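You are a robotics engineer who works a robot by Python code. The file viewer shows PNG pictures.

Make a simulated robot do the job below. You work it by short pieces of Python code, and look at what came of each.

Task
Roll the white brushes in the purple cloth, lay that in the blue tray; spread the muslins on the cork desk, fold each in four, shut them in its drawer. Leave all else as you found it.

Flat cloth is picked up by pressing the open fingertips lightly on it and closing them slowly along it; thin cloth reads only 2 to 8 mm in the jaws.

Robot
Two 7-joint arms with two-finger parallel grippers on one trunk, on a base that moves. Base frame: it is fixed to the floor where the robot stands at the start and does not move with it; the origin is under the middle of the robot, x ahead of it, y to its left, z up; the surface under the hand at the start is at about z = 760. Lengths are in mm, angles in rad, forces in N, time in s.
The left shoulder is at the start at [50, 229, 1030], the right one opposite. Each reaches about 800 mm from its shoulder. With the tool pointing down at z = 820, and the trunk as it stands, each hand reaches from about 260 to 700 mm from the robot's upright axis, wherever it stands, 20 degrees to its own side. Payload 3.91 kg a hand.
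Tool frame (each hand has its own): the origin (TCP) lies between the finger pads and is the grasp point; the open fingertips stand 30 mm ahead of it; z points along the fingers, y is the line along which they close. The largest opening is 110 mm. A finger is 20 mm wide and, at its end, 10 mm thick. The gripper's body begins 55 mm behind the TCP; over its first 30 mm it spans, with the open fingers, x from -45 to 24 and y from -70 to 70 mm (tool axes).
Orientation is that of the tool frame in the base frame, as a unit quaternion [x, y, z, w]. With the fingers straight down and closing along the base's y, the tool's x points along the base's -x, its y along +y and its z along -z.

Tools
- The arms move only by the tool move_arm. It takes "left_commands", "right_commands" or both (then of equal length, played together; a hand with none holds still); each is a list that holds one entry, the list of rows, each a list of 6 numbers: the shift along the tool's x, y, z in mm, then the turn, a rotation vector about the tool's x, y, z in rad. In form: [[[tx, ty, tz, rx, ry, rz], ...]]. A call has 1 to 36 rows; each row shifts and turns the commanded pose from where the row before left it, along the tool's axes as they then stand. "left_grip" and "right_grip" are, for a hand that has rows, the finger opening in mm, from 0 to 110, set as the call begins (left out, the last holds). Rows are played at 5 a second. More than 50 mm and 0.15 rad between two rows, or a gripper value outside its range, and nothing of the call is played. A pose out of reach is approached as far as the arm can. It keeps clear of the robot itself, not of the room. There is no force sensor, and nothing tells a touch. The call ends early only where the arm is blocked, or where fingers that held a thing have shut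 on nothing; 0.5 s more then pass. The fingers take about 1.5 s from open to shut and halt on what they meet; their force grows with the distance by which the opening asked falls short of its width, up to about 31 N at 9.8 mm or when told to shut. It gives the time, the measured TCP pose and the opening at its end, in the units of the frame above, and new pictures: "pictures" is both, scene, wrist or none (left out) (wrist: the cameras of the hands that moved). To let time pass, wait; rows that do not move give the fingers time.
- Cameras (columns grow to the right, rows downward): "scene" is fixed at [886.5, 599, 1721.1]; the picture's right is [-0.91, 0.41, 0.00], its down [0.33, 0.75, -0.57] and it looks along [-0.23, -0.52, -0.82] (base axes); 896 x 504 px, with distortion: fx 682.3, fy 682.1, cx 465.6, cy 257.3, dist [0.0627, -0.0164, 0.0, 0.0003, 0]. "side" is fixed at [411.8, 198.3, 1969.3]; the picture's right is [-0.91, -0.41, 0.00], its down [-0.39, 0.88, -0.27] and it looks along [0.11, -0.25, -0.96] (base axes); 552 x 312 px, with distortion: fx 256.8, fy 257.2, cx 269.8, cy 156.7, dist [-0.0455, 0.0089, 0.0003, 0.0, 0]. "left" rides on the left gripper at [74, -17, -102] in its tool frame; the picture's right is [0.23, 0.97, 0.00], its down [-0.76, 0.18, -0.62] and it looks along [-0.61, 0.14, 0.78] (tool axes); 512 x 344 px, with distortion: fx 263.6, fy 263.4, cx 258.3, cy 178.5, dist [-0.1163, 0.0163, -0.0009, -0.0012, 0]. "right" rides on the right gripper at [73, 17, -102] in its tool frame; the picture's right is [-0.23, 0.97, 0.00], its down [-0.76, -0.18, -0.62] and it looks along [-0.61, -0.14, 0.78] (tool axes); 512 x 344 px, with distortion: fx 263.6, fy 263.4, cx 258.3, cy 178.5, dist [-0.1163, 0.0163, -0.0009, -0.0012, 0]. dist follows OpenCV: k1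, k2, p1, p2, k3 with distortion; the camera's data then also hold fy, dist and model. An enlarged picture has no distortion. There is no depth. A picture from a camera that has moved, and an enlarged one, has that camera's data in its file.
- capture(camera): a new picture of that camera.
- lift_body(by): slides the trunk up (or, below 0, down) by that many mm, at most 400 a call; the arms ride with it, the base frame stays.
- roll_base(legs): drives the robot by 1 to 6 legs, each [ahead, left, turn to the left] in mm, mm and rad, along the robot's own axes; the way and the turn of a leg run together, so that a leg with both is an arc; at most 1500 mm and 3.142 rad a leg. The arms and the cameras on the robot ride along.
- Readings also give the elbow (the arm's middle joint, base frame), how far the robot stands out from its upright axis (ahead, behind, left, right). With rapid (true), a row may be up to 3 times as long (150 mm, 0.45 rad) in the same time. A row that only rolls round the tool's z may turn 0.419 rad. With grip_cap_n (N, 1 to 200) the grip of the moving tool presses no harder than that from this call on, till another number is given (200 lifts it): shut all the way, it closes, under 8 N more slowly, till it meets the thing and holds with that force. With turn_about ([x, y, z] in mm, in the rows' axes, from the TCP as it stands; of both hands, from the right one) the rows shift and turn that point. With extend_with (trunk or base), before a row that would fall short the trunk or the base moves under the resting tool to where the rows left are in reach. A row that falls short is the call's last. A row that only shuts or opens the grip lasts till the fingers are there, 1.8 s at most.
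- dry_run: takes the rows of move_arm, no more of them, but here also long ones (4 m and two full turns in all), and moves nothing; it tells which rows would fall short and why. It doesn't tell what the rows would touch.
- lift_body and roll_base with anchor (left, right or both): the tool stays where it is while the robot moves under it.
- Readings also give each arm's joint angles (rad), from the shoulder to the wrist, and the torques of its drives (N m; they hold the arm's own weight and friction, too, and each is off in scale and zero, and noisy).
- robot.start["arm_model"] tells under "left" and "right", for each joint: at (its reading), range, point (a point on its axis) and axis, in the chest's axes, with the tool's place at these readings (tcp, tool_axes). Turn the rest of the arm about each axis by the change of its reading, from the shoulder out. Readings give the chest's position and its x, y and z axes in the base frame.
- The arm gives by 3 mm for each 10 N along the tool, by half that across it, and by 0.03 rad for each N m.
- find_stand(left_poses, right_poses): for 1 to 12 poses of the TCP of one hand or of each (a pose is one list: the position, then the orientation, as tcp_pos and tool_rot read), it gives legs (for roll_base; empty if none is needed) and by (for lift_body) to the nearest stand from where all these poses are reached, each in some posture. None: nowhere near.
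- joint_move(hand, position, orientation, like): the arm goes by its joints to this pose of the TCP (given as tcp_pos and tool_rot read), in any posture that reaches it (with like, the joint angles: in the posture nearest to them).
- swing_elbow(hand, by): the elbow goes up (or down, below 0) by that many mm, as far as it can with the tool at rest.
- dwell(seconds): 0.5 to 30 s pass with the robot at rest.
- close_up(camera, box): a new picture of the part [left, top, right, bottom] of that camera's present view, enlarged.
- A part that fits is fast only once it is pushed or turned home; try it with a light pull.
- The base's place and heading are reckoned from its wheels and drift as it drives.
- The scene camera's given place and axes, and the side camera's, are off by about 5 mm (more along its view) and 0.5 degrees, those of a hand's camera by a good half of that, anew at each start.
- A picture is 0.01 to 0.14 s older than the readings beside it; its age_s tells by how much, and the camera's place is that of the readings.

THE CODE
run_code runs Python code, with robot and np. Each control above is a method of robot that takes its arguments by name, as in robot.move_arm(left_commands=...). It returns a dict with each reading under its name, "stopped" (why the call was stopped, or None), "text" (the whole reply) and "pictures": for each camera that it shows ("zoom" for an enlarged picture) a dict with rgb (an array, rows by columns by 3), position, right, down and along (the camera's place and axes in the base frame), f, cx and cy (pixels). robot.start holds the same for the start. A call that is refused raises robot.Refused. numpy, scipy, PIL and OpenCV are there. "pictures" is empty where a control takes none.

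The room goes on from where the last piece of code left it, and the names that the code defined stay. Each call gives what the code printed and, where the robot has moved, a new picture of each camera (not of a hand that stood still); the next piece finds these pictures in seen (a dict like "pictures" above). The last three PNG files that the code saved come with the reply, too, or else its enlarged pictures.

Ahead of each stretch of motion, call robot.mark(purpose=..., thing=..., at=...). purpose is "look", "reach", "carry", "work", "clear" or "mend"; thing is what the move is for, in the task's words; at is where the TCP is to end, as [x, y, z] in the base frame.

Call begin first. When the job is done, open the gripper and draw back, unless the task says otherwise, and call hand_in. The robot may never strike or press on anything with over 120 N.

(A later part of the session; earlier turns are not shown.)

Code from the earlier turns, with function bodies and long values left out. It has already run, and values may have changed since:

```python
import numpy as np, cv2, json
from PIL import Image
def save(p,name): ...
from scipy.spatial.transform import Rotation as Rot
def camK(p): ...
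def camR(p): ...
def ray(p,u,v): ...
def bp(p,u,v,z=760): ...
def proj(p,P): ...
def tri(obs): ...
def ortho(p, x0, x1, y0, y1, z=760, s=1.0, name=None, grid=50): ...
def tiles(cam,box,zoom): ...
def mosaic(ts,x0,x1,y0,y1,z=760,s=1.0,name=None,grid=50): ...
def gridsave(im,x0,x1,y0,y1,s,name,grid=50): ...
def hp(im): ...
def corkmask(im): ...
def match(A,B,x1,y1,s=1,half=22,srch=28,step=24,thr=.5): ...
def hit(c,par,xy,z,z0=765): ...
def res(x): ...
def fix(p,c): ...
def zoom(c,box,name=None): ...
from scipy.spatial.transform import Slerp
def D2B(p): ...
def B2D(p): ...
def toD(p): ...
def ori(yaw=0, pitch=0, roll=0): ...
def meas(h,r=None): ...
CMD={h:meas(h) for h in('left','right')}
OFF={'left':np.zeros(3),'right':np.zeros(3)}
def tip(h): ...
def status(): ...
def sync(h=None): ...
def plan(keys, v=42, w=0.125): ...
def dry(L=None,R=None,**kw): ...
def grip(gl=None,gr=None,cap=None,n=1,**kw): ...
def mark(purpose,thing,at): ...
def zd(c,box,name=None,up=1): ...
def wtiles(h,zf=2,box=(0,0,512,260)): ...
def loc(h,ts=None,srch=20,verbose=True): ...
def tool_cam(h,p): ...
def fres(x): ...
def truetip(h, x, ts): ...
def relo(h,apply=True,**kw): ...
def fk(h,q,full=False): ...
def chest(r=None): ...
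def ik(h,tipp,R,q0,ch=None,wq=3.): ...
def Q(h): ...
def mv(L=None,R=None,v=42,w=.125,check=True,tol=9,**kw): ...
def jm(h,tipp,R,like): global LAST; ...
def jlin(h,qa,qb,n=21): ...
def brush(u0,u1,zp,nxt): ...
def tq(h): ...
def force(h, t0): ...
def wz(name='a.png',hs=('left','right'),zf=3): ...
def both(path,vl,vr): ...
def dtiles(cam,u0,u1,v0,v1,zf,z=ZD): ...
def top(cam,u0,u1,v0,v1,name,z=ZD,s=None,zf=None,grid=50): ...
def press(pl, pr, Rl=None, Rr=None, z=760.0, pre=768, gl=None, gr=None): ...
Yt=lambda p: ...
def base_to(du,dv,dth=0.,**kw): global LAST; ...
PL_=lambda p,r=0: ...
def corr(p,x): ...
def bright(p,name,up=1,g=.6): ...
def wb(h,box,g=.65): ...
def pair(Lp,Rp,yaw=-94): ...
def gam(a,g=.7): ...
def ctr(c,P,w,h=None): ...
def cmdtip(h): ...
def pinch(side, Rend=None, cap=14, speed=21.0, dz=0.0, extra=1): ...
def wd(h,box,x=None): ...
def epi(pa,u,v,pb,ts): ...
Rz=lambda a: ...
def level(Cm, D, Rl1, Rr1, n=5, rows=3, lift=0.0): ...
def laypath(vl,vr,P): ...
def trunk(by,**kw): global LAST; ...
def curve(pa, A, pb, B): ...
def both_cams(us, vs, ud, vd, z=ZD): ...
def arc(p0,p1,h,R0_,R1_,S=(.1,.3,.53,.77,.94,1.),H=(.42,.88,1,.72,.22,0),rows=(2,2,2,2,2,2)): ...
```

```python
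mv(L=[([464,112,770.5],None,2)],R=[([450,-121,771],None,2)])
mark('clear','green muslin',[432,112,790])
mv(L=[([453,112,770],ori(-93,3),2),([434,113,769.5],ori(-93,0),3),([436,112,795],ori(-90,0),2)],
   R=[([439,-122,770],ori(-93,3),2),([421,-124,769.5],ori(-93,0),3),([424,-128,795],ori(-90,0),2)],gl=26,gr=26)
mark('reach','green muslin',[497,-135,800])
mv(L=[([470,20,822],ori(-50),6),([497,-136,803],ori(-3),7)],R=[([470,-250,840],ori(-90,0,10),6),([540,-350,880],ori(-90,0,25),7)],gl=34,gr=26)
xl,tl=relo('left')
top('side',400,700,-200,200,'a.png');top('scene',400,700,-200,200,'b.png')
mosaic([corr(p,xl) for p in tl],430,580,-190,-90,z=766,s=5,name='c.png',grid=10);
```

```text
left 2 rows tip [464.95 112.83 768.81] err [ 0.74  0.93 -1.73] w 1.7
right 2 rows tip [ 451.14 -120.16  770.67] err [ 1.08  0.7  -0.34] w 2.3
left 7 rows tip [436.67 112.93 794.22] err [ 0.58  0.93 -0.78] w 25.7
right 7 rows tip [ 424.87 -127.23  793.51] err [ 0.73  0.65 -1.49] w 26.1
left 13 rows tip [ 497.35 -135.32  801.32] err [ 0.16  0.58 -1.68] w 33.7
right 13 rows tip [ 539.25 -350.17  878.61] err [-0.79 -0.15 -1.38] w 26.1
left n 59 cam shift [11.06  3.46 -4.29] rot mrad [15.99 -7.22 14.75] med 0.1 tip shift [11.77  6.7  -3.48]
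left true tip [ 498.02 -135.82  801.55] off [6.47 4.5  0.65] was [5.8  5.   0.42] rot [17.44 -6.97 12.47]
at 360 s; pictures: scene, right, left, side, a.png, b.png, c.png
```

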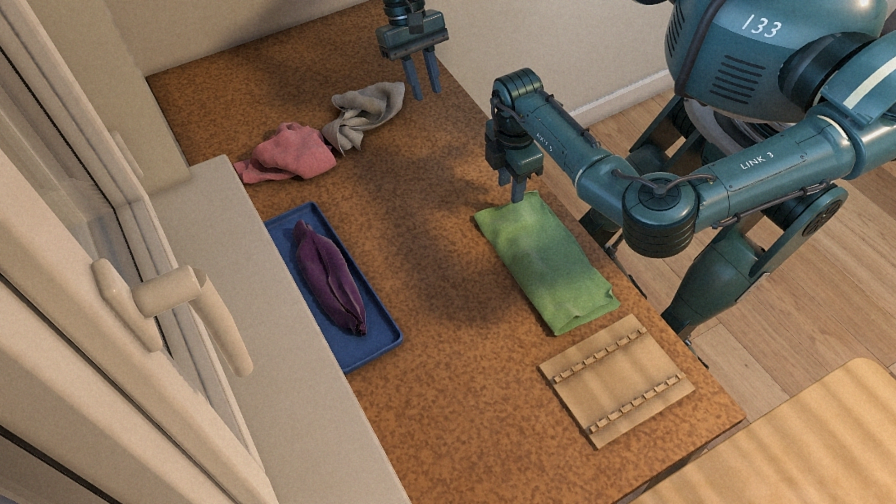

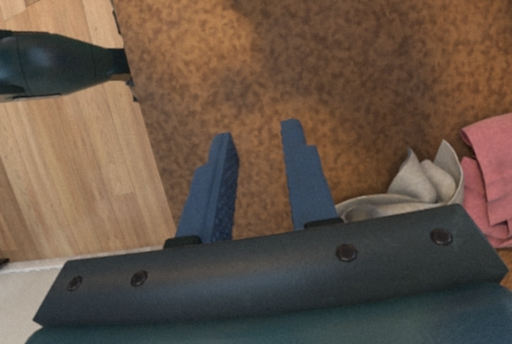

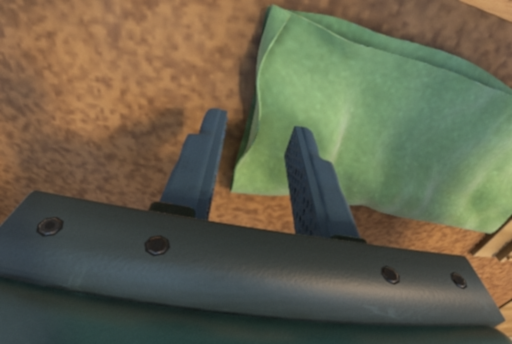

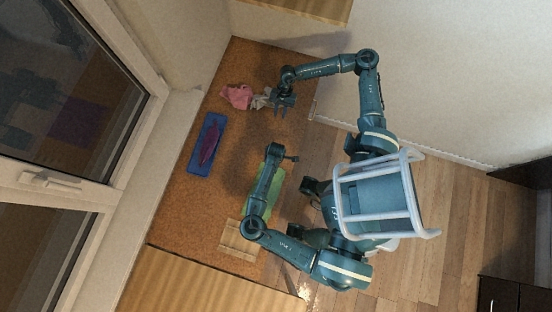

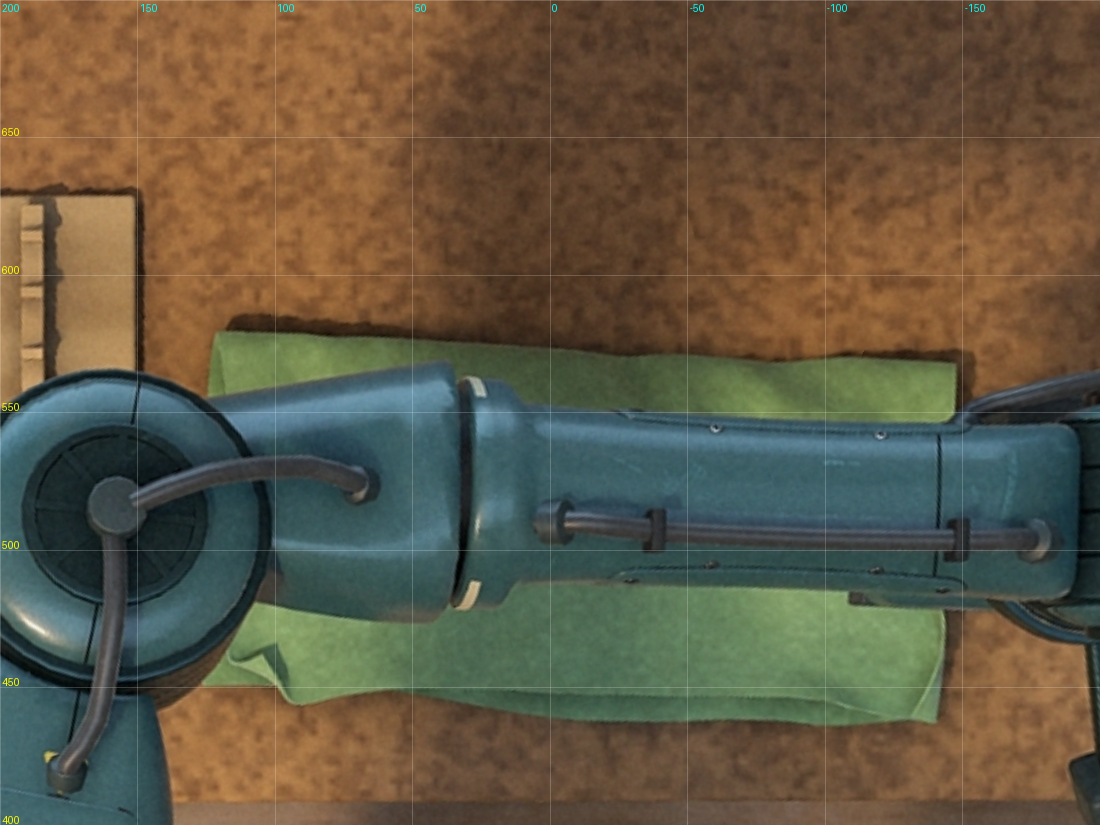

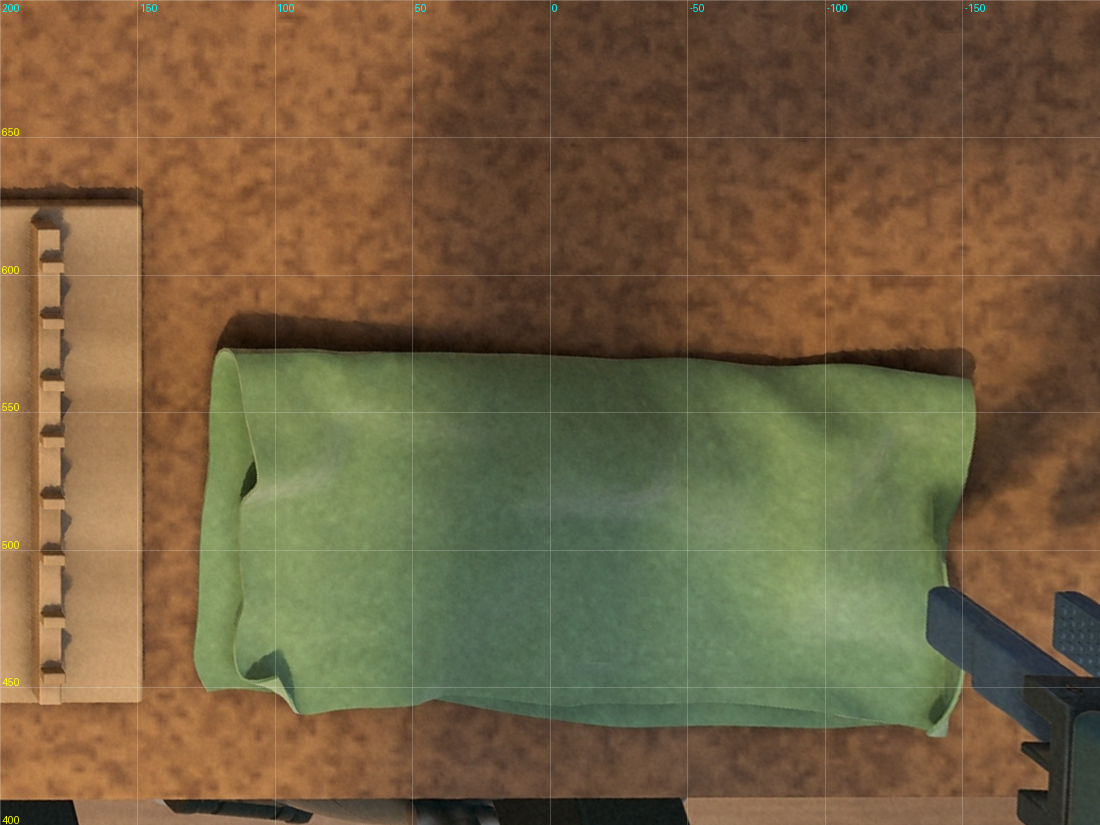

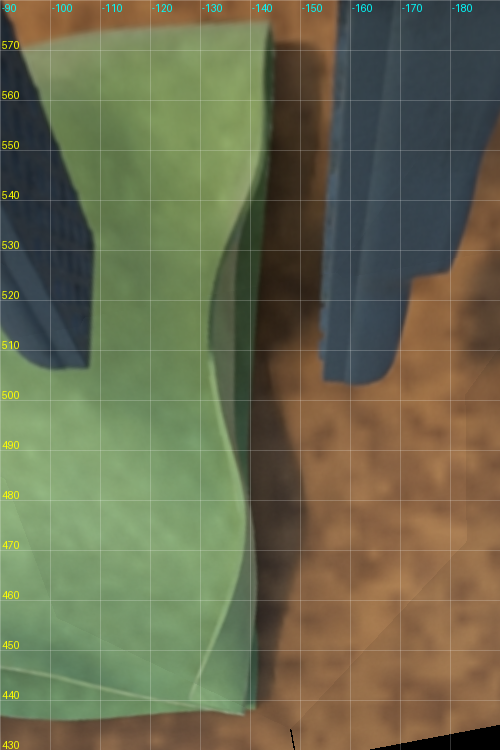

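```python
sync()
press([501,-130],None,ori(-2,0,1.5),None,z=760.5,pre=774)
Image.fromarray(wb('left',[160,50,360,200],.8)).resize((1000,750),Image.LANCZOS).save('a.png')
```

```text
{'left': (760.5, np.float64(1.6))}
at 362 s; pictures: scene, left, side, a.png
```

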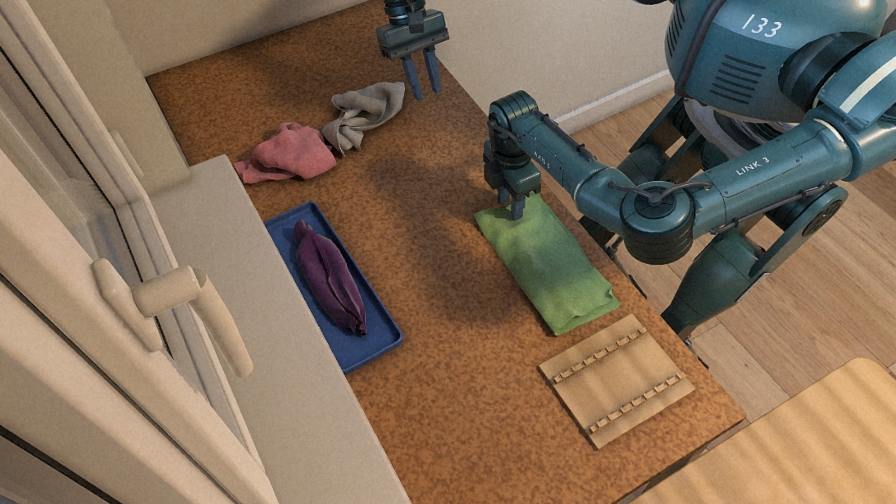

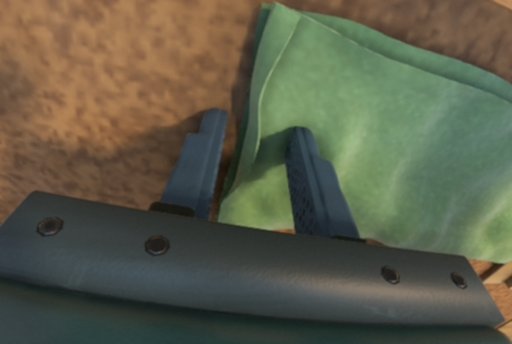

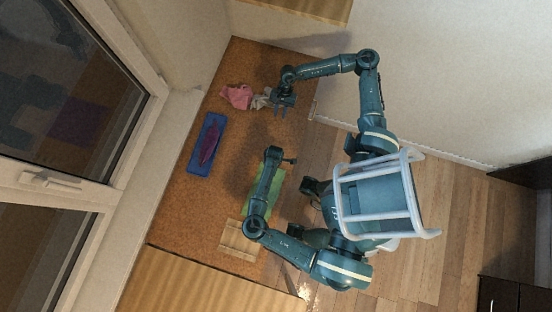

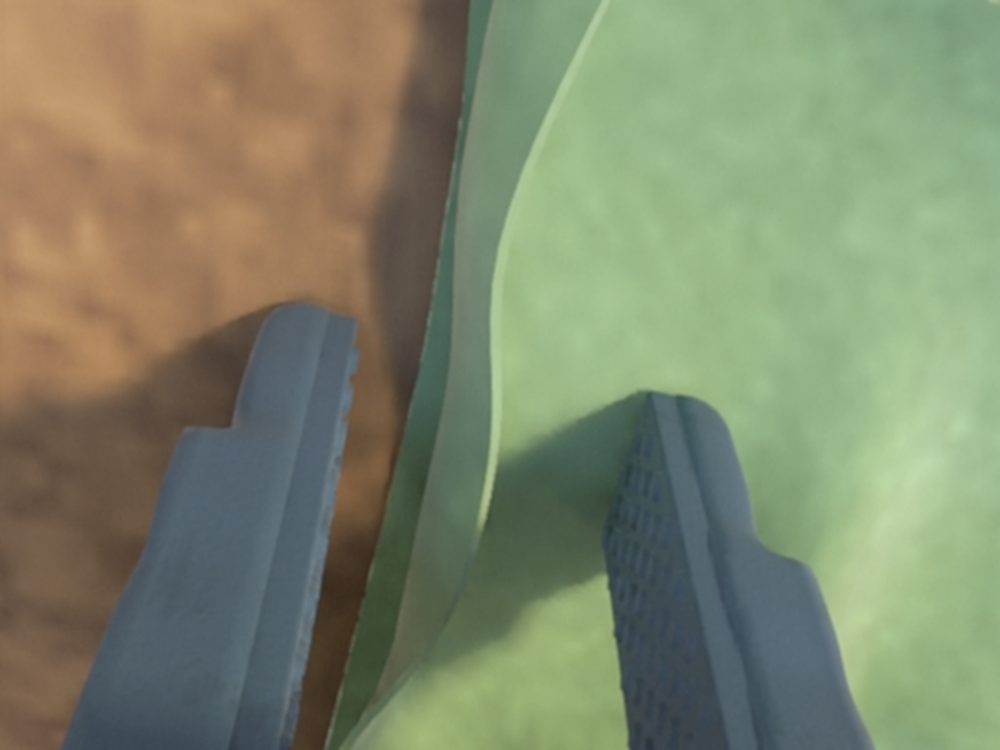

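```python
pinch({'left':1},{'left':ori(-2,0,0.5)},dz=-1.0)
Image.fromarray(wb('left',[140,10,380,190],.8)).resize((1000,750),Image.LANCZOS).save('a.png')
```

```text
left 10 rows tip [ 500.77 -116.47  762.85] err [-0.91 -2.24  2.91] w 10.6
at 364 s; pictures: scene, left, side, a.png
```

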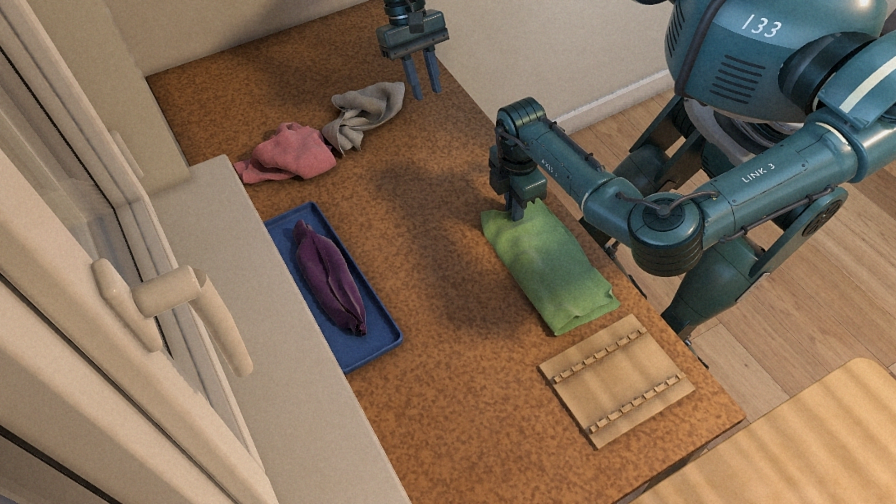

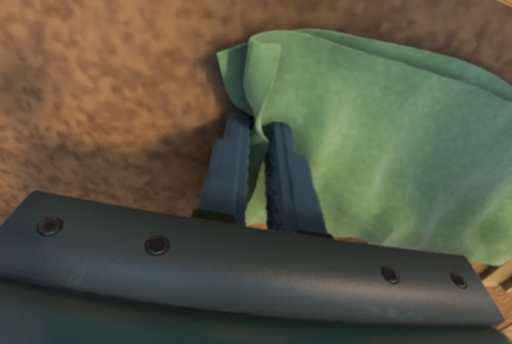

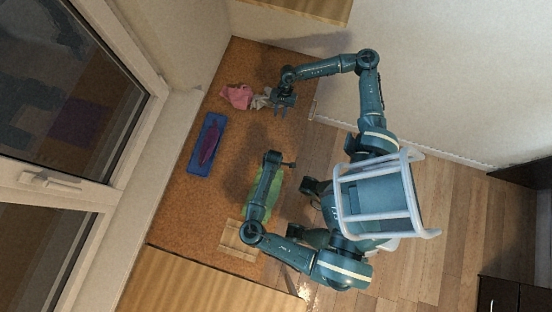

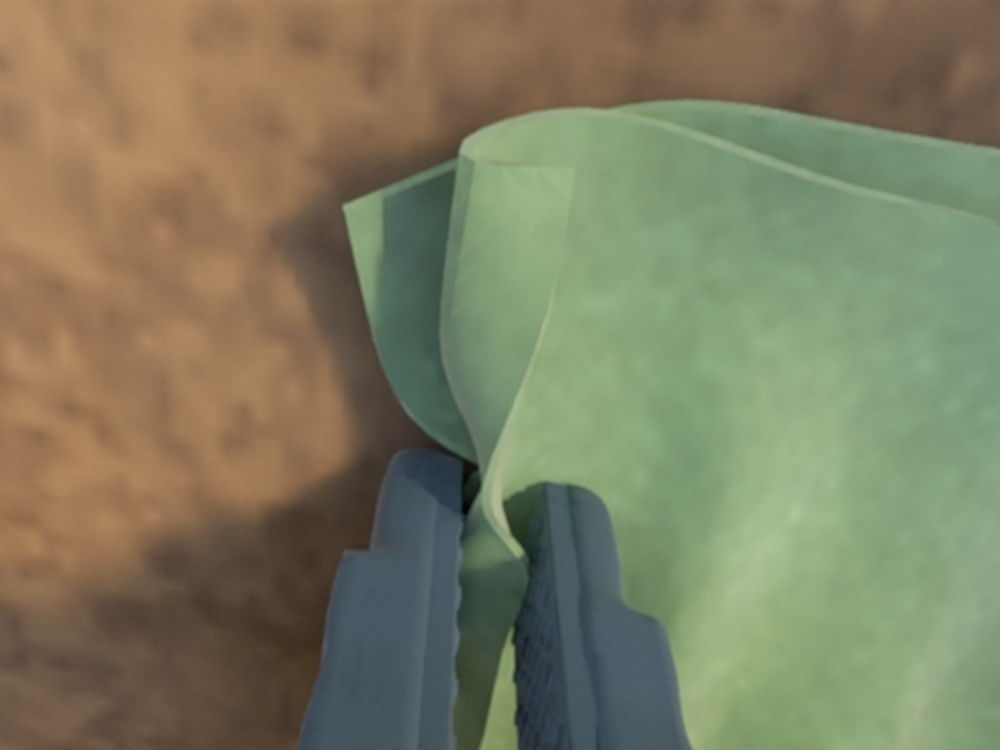

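```python
mv(L=[([501,-115,761.3],None,3)],gl=0,cap=24)
Image.fromarray(wb('left',[140,10,380,190],.8)).resize((1000,750),Image.LANCZOS).save('a.png')
```

```text
left 3 rows tip [ 500.73 -115.95  762.95] err [-0.11 -0.88  1.65] w 10.2
at 365 s; pictures: scene, side, a.png
```

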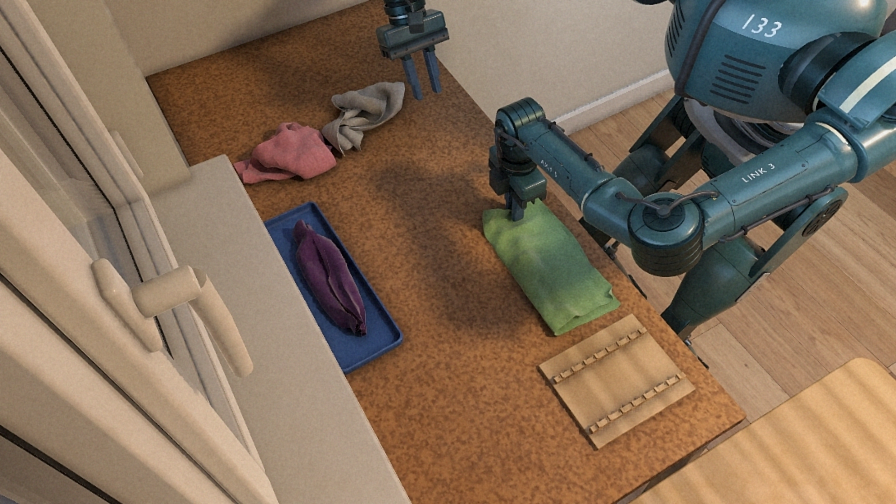

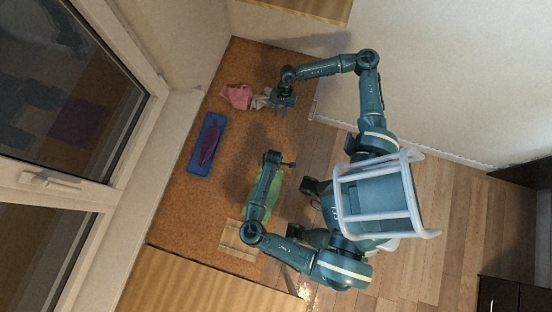

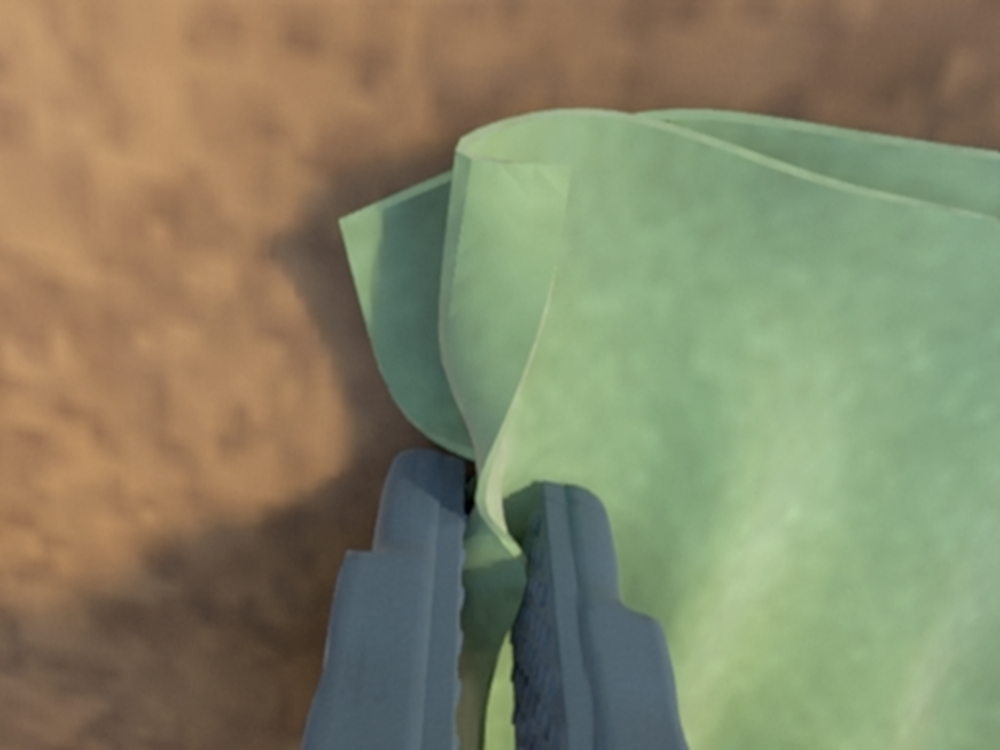

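```python
mark('work','green muslin',[503,-85,815])
mv(L=[([501,-114,772],None,2),([503,-85,815],ori(-2,0,-4),3)],cap=14)
Image.fromarray(wb('left',[100,0,420,215],.8)).resize((1024,688),Image.LANCZOS).save('a.png')
G=zd('scene',ctr('scene',[500,-80,790],170));bright(G,'b.png',1,.8)
G=wd('right',[100,0,420,215]);bright(G,'c.png',2,.8)
```

```text
left 5 rows tip [502.59 -85.35 815.63] err [-0.36 -0.22  0.62] w 9.6
at 366 s; pictures: scene, left, side, a.png, b.png, c.png
```

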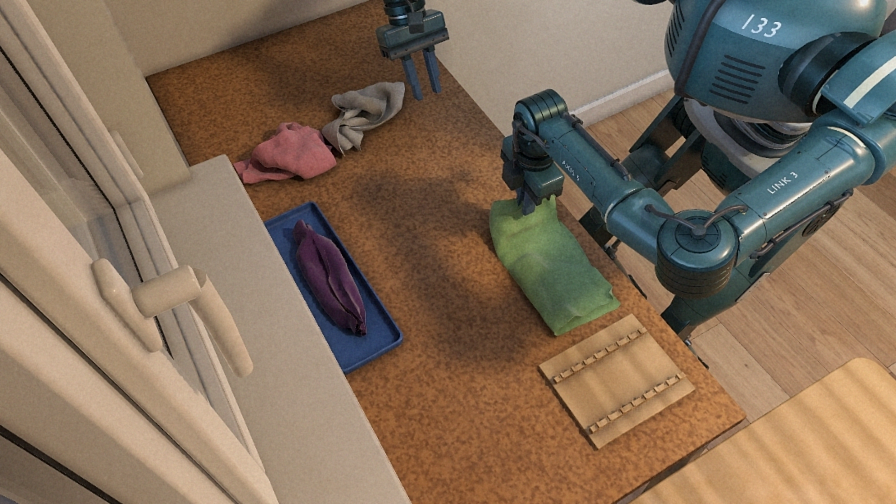

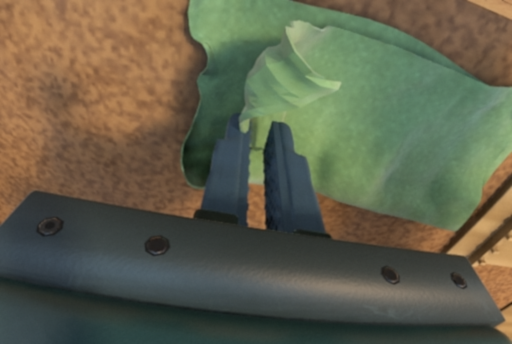

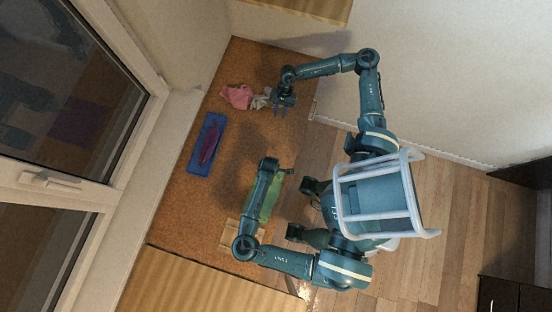

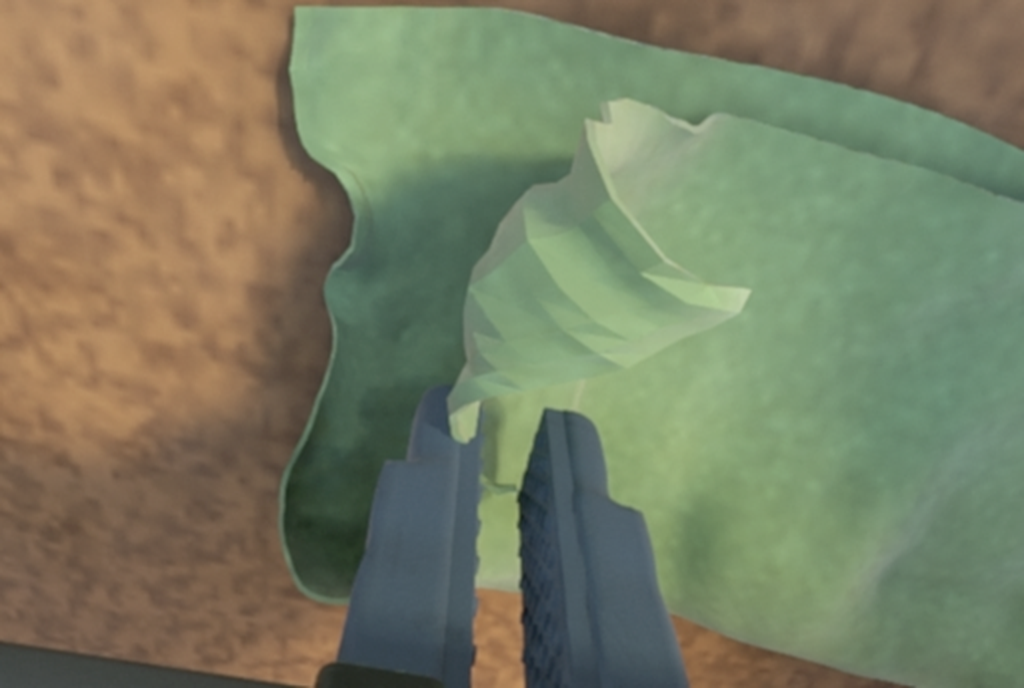

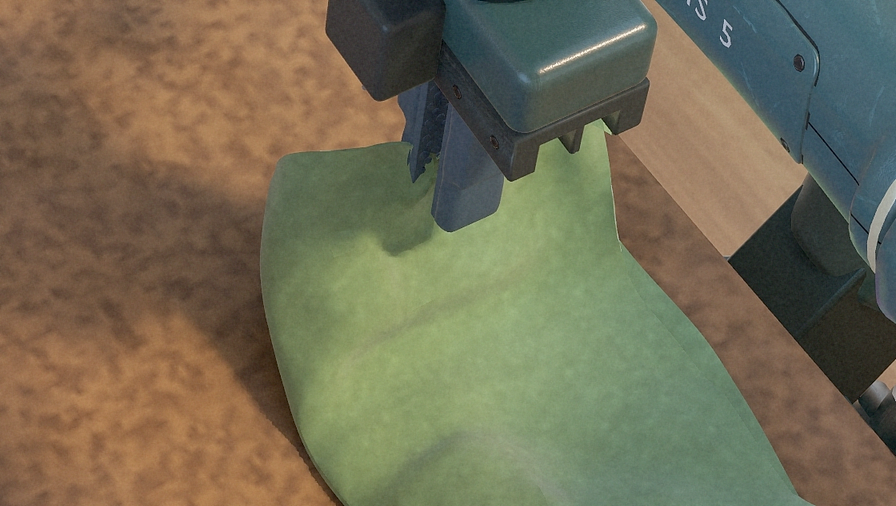

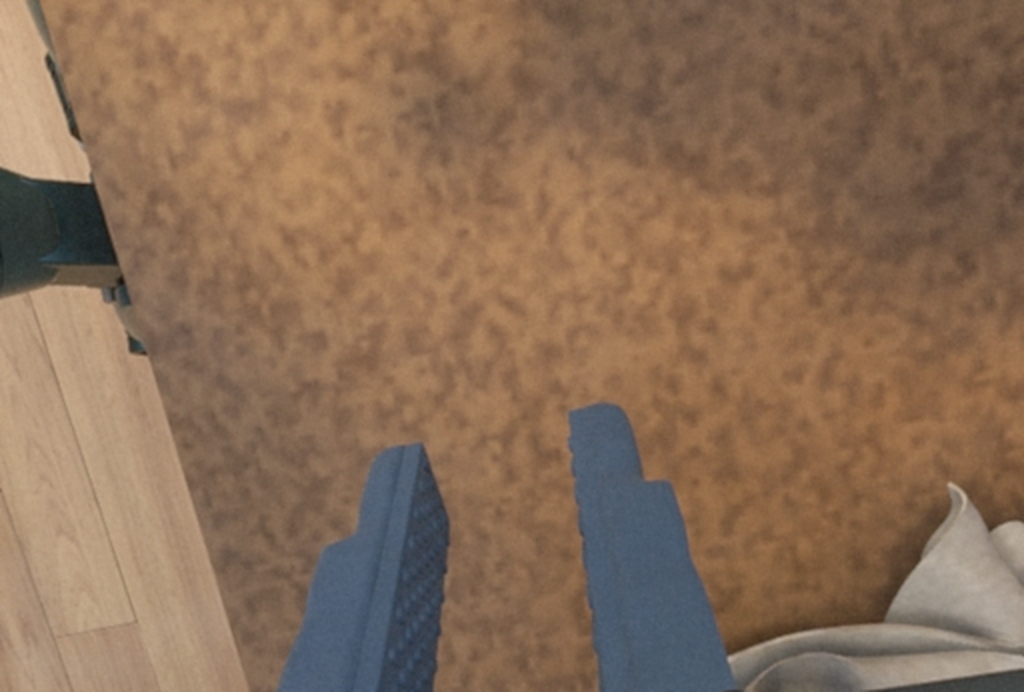

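```python
mark('mend','green muslin',[501,-122,770])
mv(L=[([502,-108,795],ori(-2,0,0),2),([501,-122,771],ori(-2,0,0),3)],cap=14)
Image.fromarray(wb('left',[100,0,420,215],.8)).resize((1024,688),Image.LANCZOS).save('a.png')
G=zd('scene',ctr('scene',[490,-110,780],150));bright(G,'b.png',1,.8)
top('side',400,600,-200,-40,'c.png')
```

```text
left 5 rows tip [ 500.31 -122.14  770.95] err [-0.68 -0.02 -0.05] w 9.6
at 367 s; pictures: scene, left, side, a.png, b.png, c.png
```

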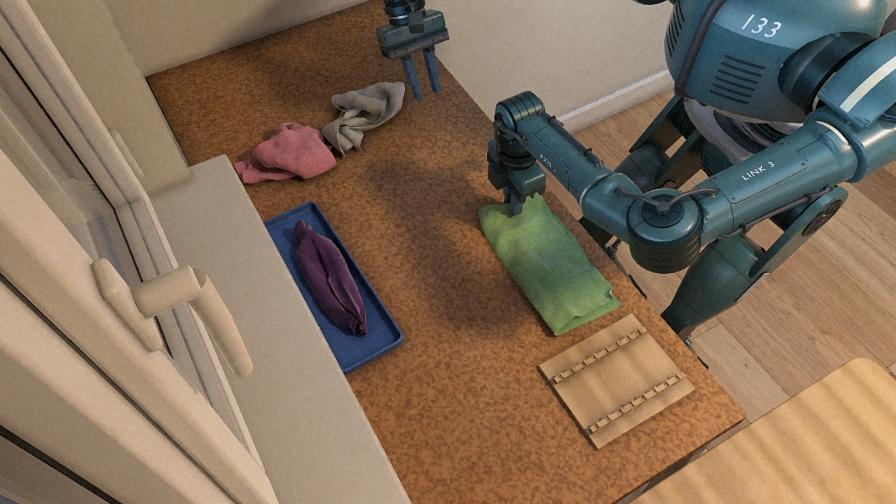

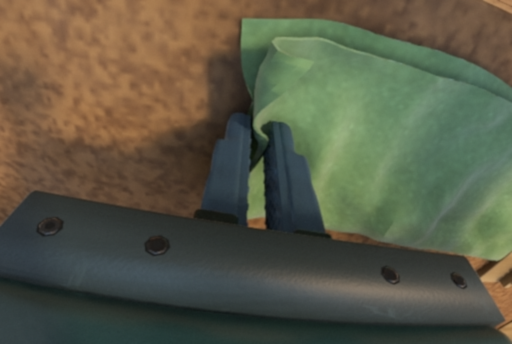

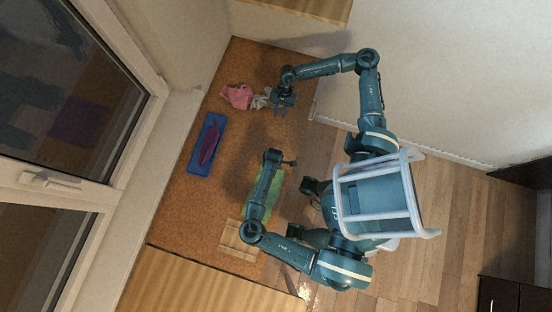

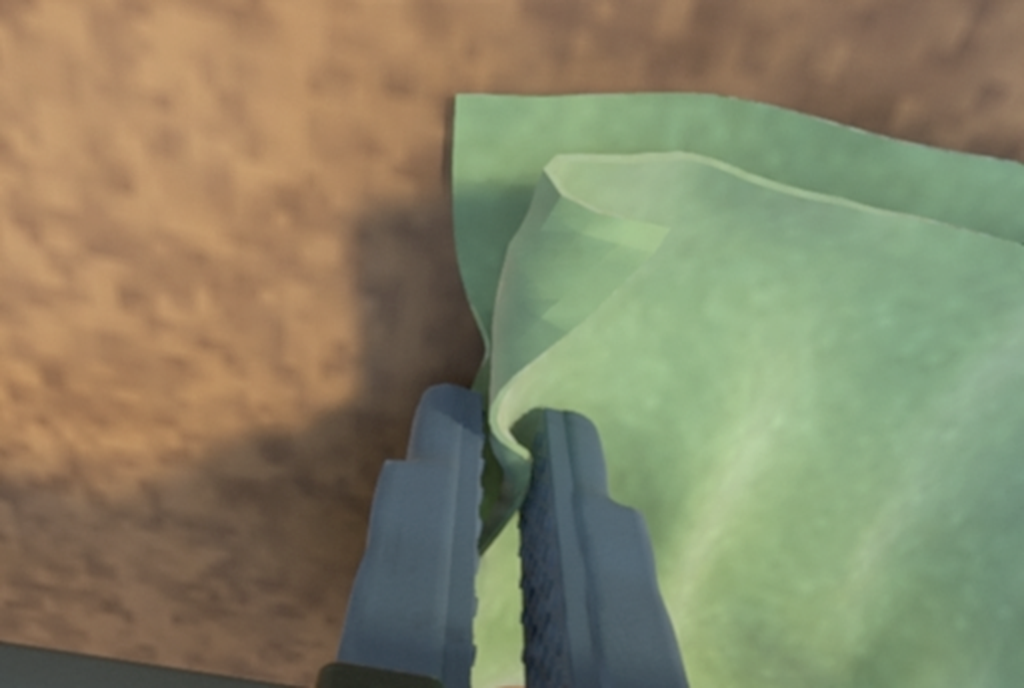

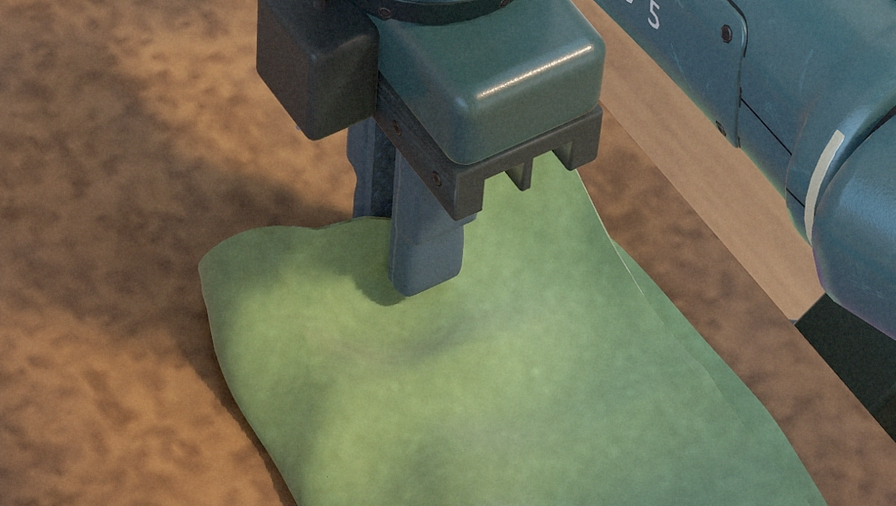

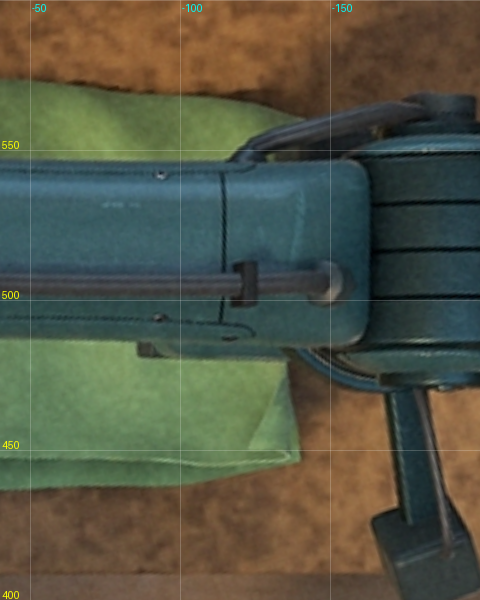

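```python
mv(L=[([500,-122,771],None,2)],gl=30)
KL=[([478,-138,770],ori(-2,2,0),2),([455,-160,770],ori(-2,4,0),3),([447,-150,785],ori(-2,5,0),2),([447,-130,797],ori(-2,5,0),2)]
mv(L=KL)
KR=[([565,-260,850],ori(-140,-3,10),7),([560,-135,805],ori(-182,-7,0),7)]
dry(None,KR)
Image.fromarray(wb('left',[100,20,420,235],.8)).resize((1024,688),Image.LANCZOS).save('a.png')
xl,tl=relo('left')
top('scene',400,620,-200,0,'b.png');mosaic([corr(p,xl) for p in tl],420,590,-180,-70,z=766,s=5,name='c.png',grid=10);
```

```text
left 2 rows tip [ 500.3  -122.24  770.95] err [ 0.31 -0.12 -0.05] w 29.7
left 9 rows tip [ 447.47 -129.69  798.35] err [0.63 0.49 1.36] w 29.7
15 rows: every row is in reach
left n 28 cam shift [14.24  4.84 -5.65] rot mrad [ 2.94 -2.18 10.04] med 0.1 tip shift [14.36  6.07 -5.41]
left true tip [ 449.81 -130.3   796.08] off [ 8.81  3.89 -1.62] was [6.47 4.5  0.65] rot [ 4.55 -1.94  7.86]
at 370 s; pictures: scene, left, side, a.png, b.png, c.png
```

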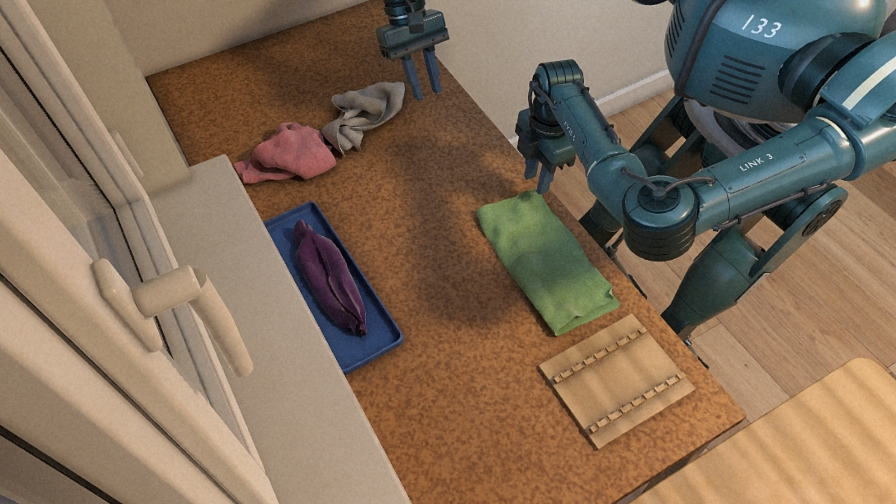

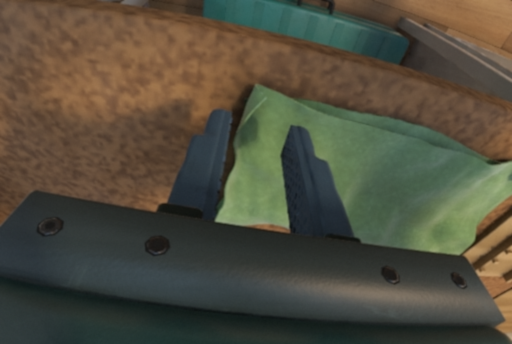

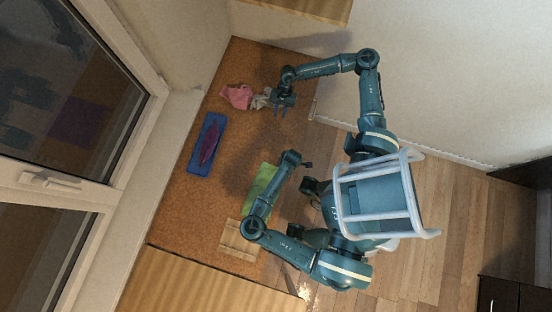

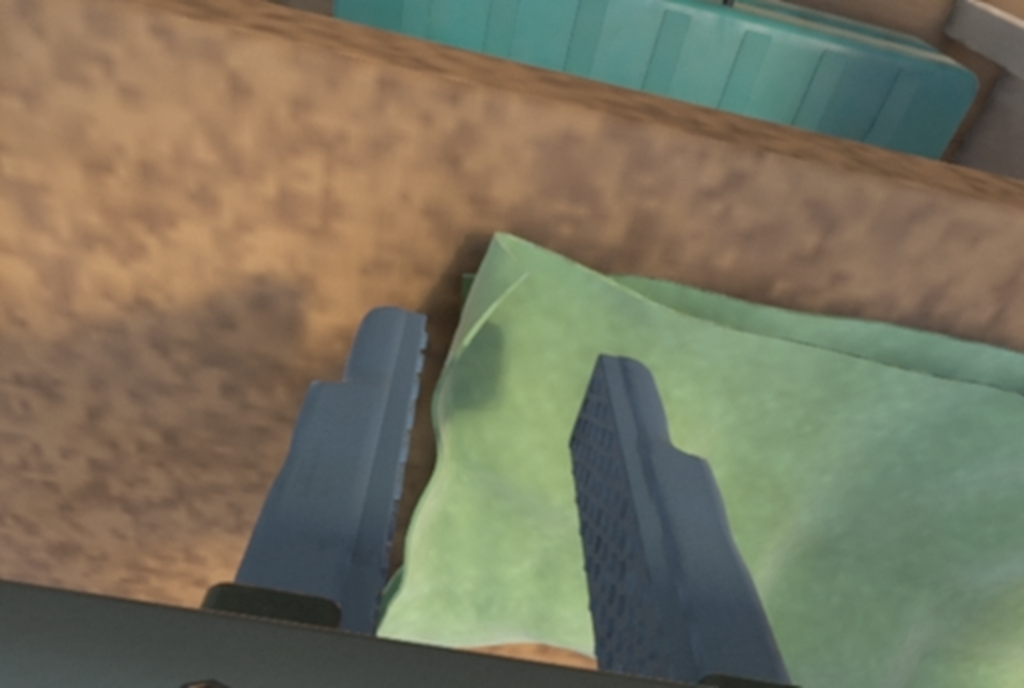

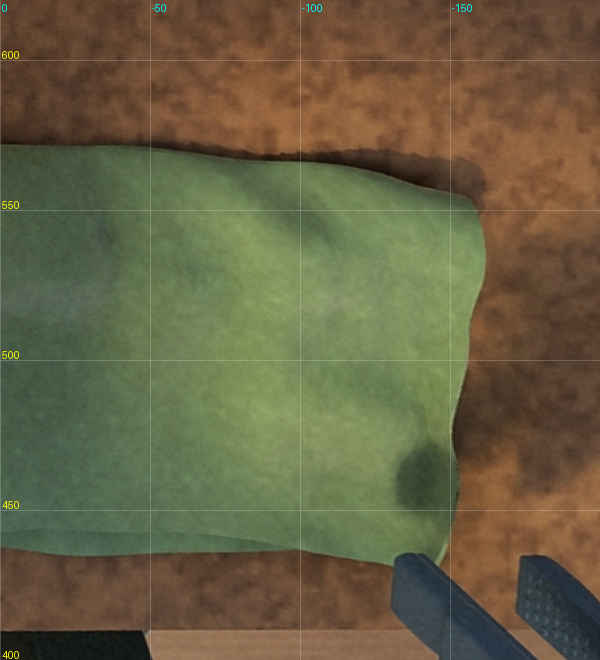

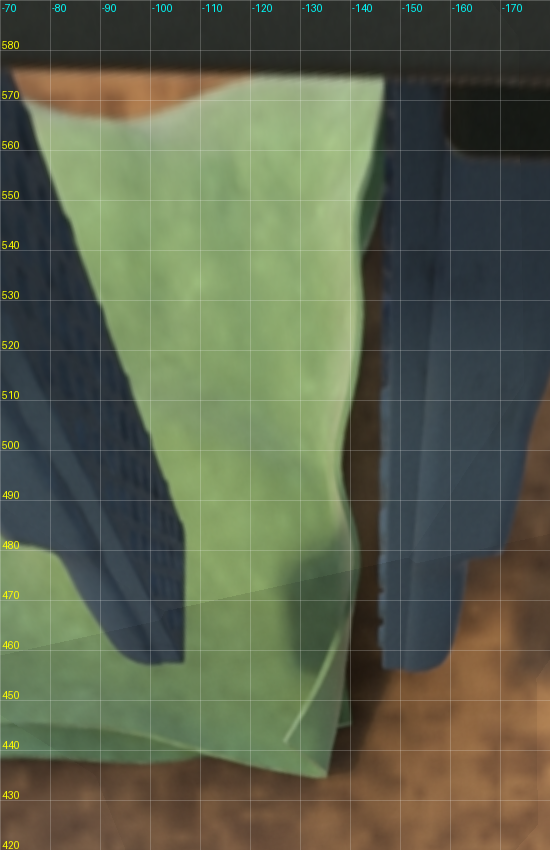

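```python
OFF['left']=np.array([7.,4.3,0.]);sync()
mark('mend','green muslin',[550,-134,800])
KR=[([572,-260,850],ori(-140,-10,10),7),([552,-134,803],ori(-182,-18,0),7)]
KL=[([456,-130,796],ori(-2,4,0.5),7),([465,-130,790],ori(-2,3,1),7)]
dry(KL,KR)
mv(L=KL,R=KR,gl=36,gr=36)
xr,tr=relo('right')
mosaic([corr(p,xr) for p in tr],430,600,-190,-70,z=770,s=5,name='c.png',grid=10);wz('a.png',zf=1.3)
G=zd('side',ctr('side',[500,-130,900],110));bright(G,'b.png',2,.8)
```

```text
15 rows: every row is in reach
left 15 rows tip [ 464.33 -129.59  789.26] err [-0.83  0.28 -0.75] w 35.6
right 15 rows tip [ 551.62 -134.16  802.  ] err [-0.32 -0.02 -1.02] w 36.3
right n 156 cam shift [-4.26  1.77 -0.25] rot mrad [ 4.58  4.39 -0.47] med 0.09 tip shift [-4.7   2.29  0.32]
right true tip [ 548.56 -130.92  802.15] off [-6.17  2.23  2.26] was [-3.11 -1.01  2.11] rot [ 4.78  4.89 -0.38]
at 374 s; pictures: scene, right, left, side, c.png, a.png, b.png
```

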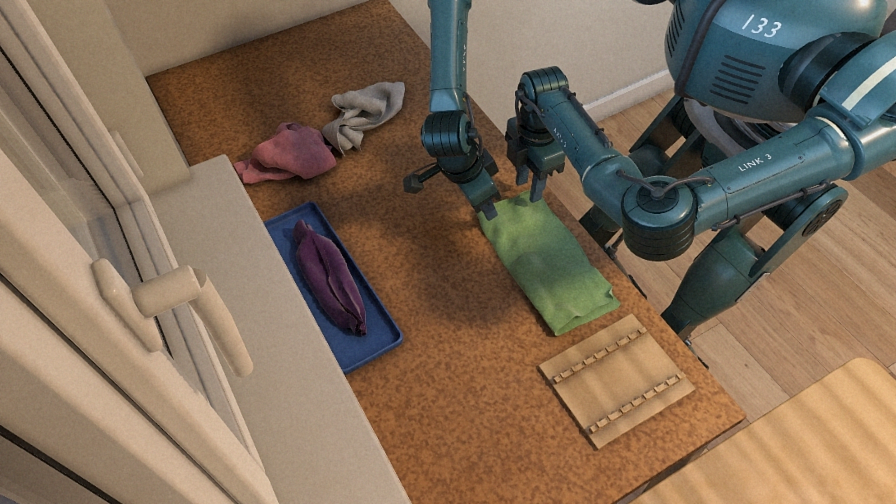

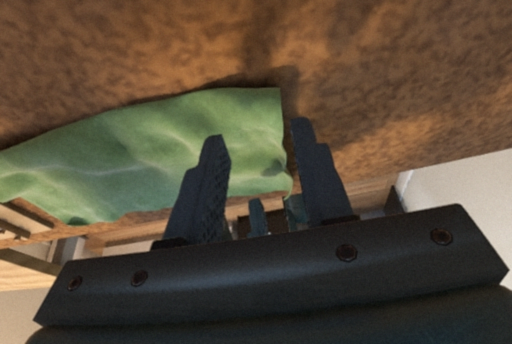

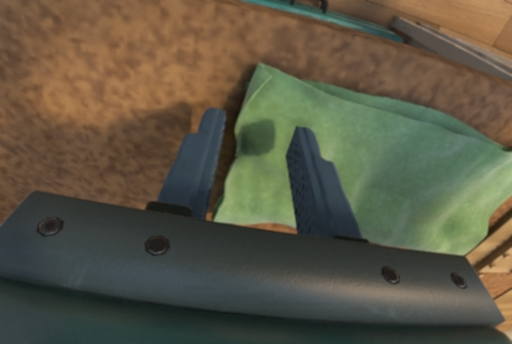

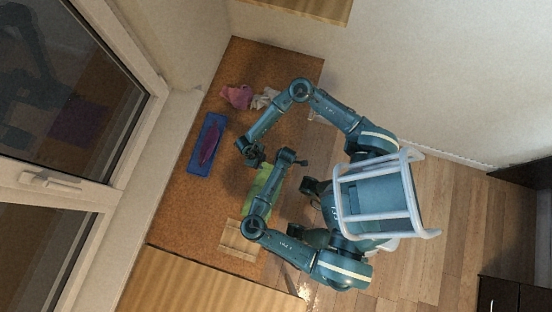

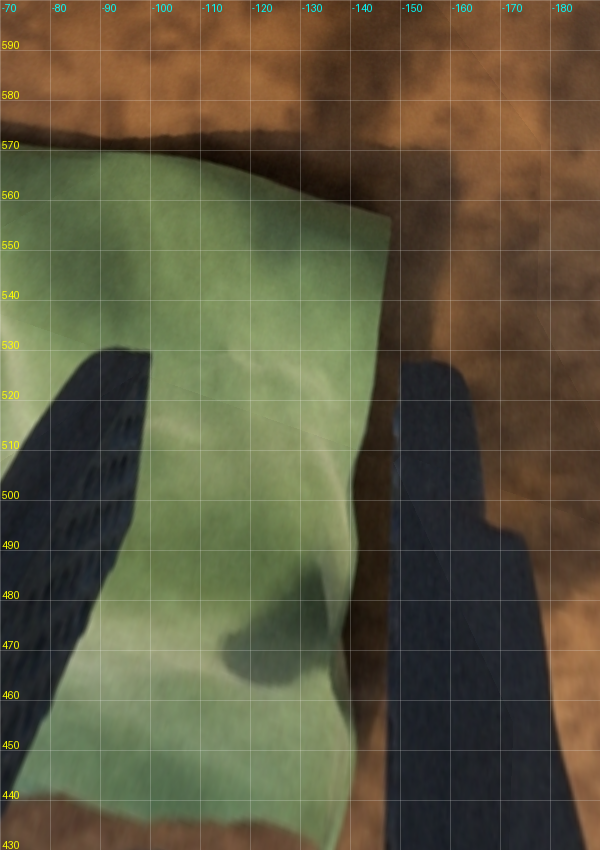

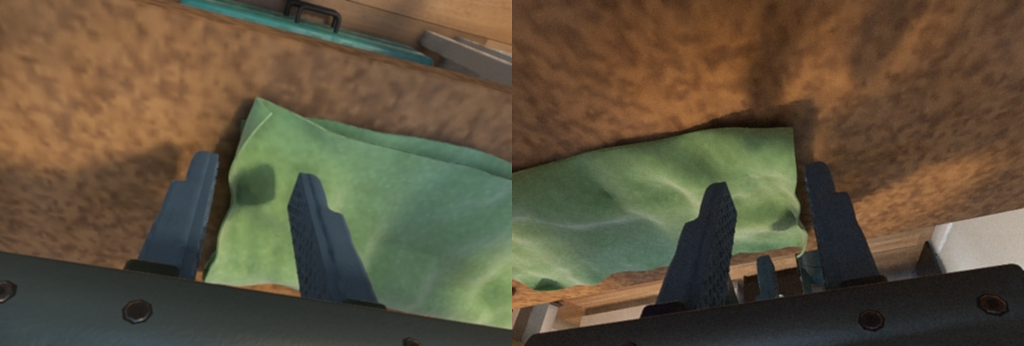

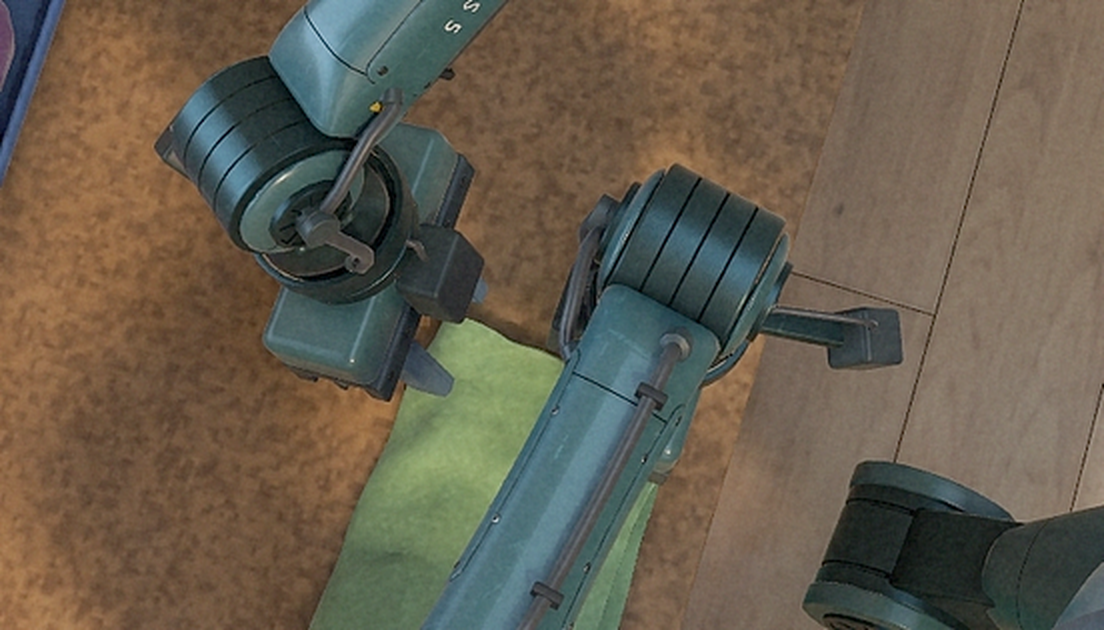

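```python
sync()
mv(L=[([463,-130,772],ori(-2,2,1),2),([463,-130,760.5],None,3)],R=[([546,-137,778],ori(-182,-12,1.5),2),([546,-137,762.5],None,3)])
wz('a.png',zf=2)
```

```text
left 5 rows tip [ 462.96 -130.91  762.32] err [ 0.01 -0.85  1.82] w 35.6
right 5 rows tip [ 546.17 -137.25  764.71] err [ 0.1  -0.23  2.23] w 36.0
at 375 s; pictures: scene, right, left, side, a.png
```

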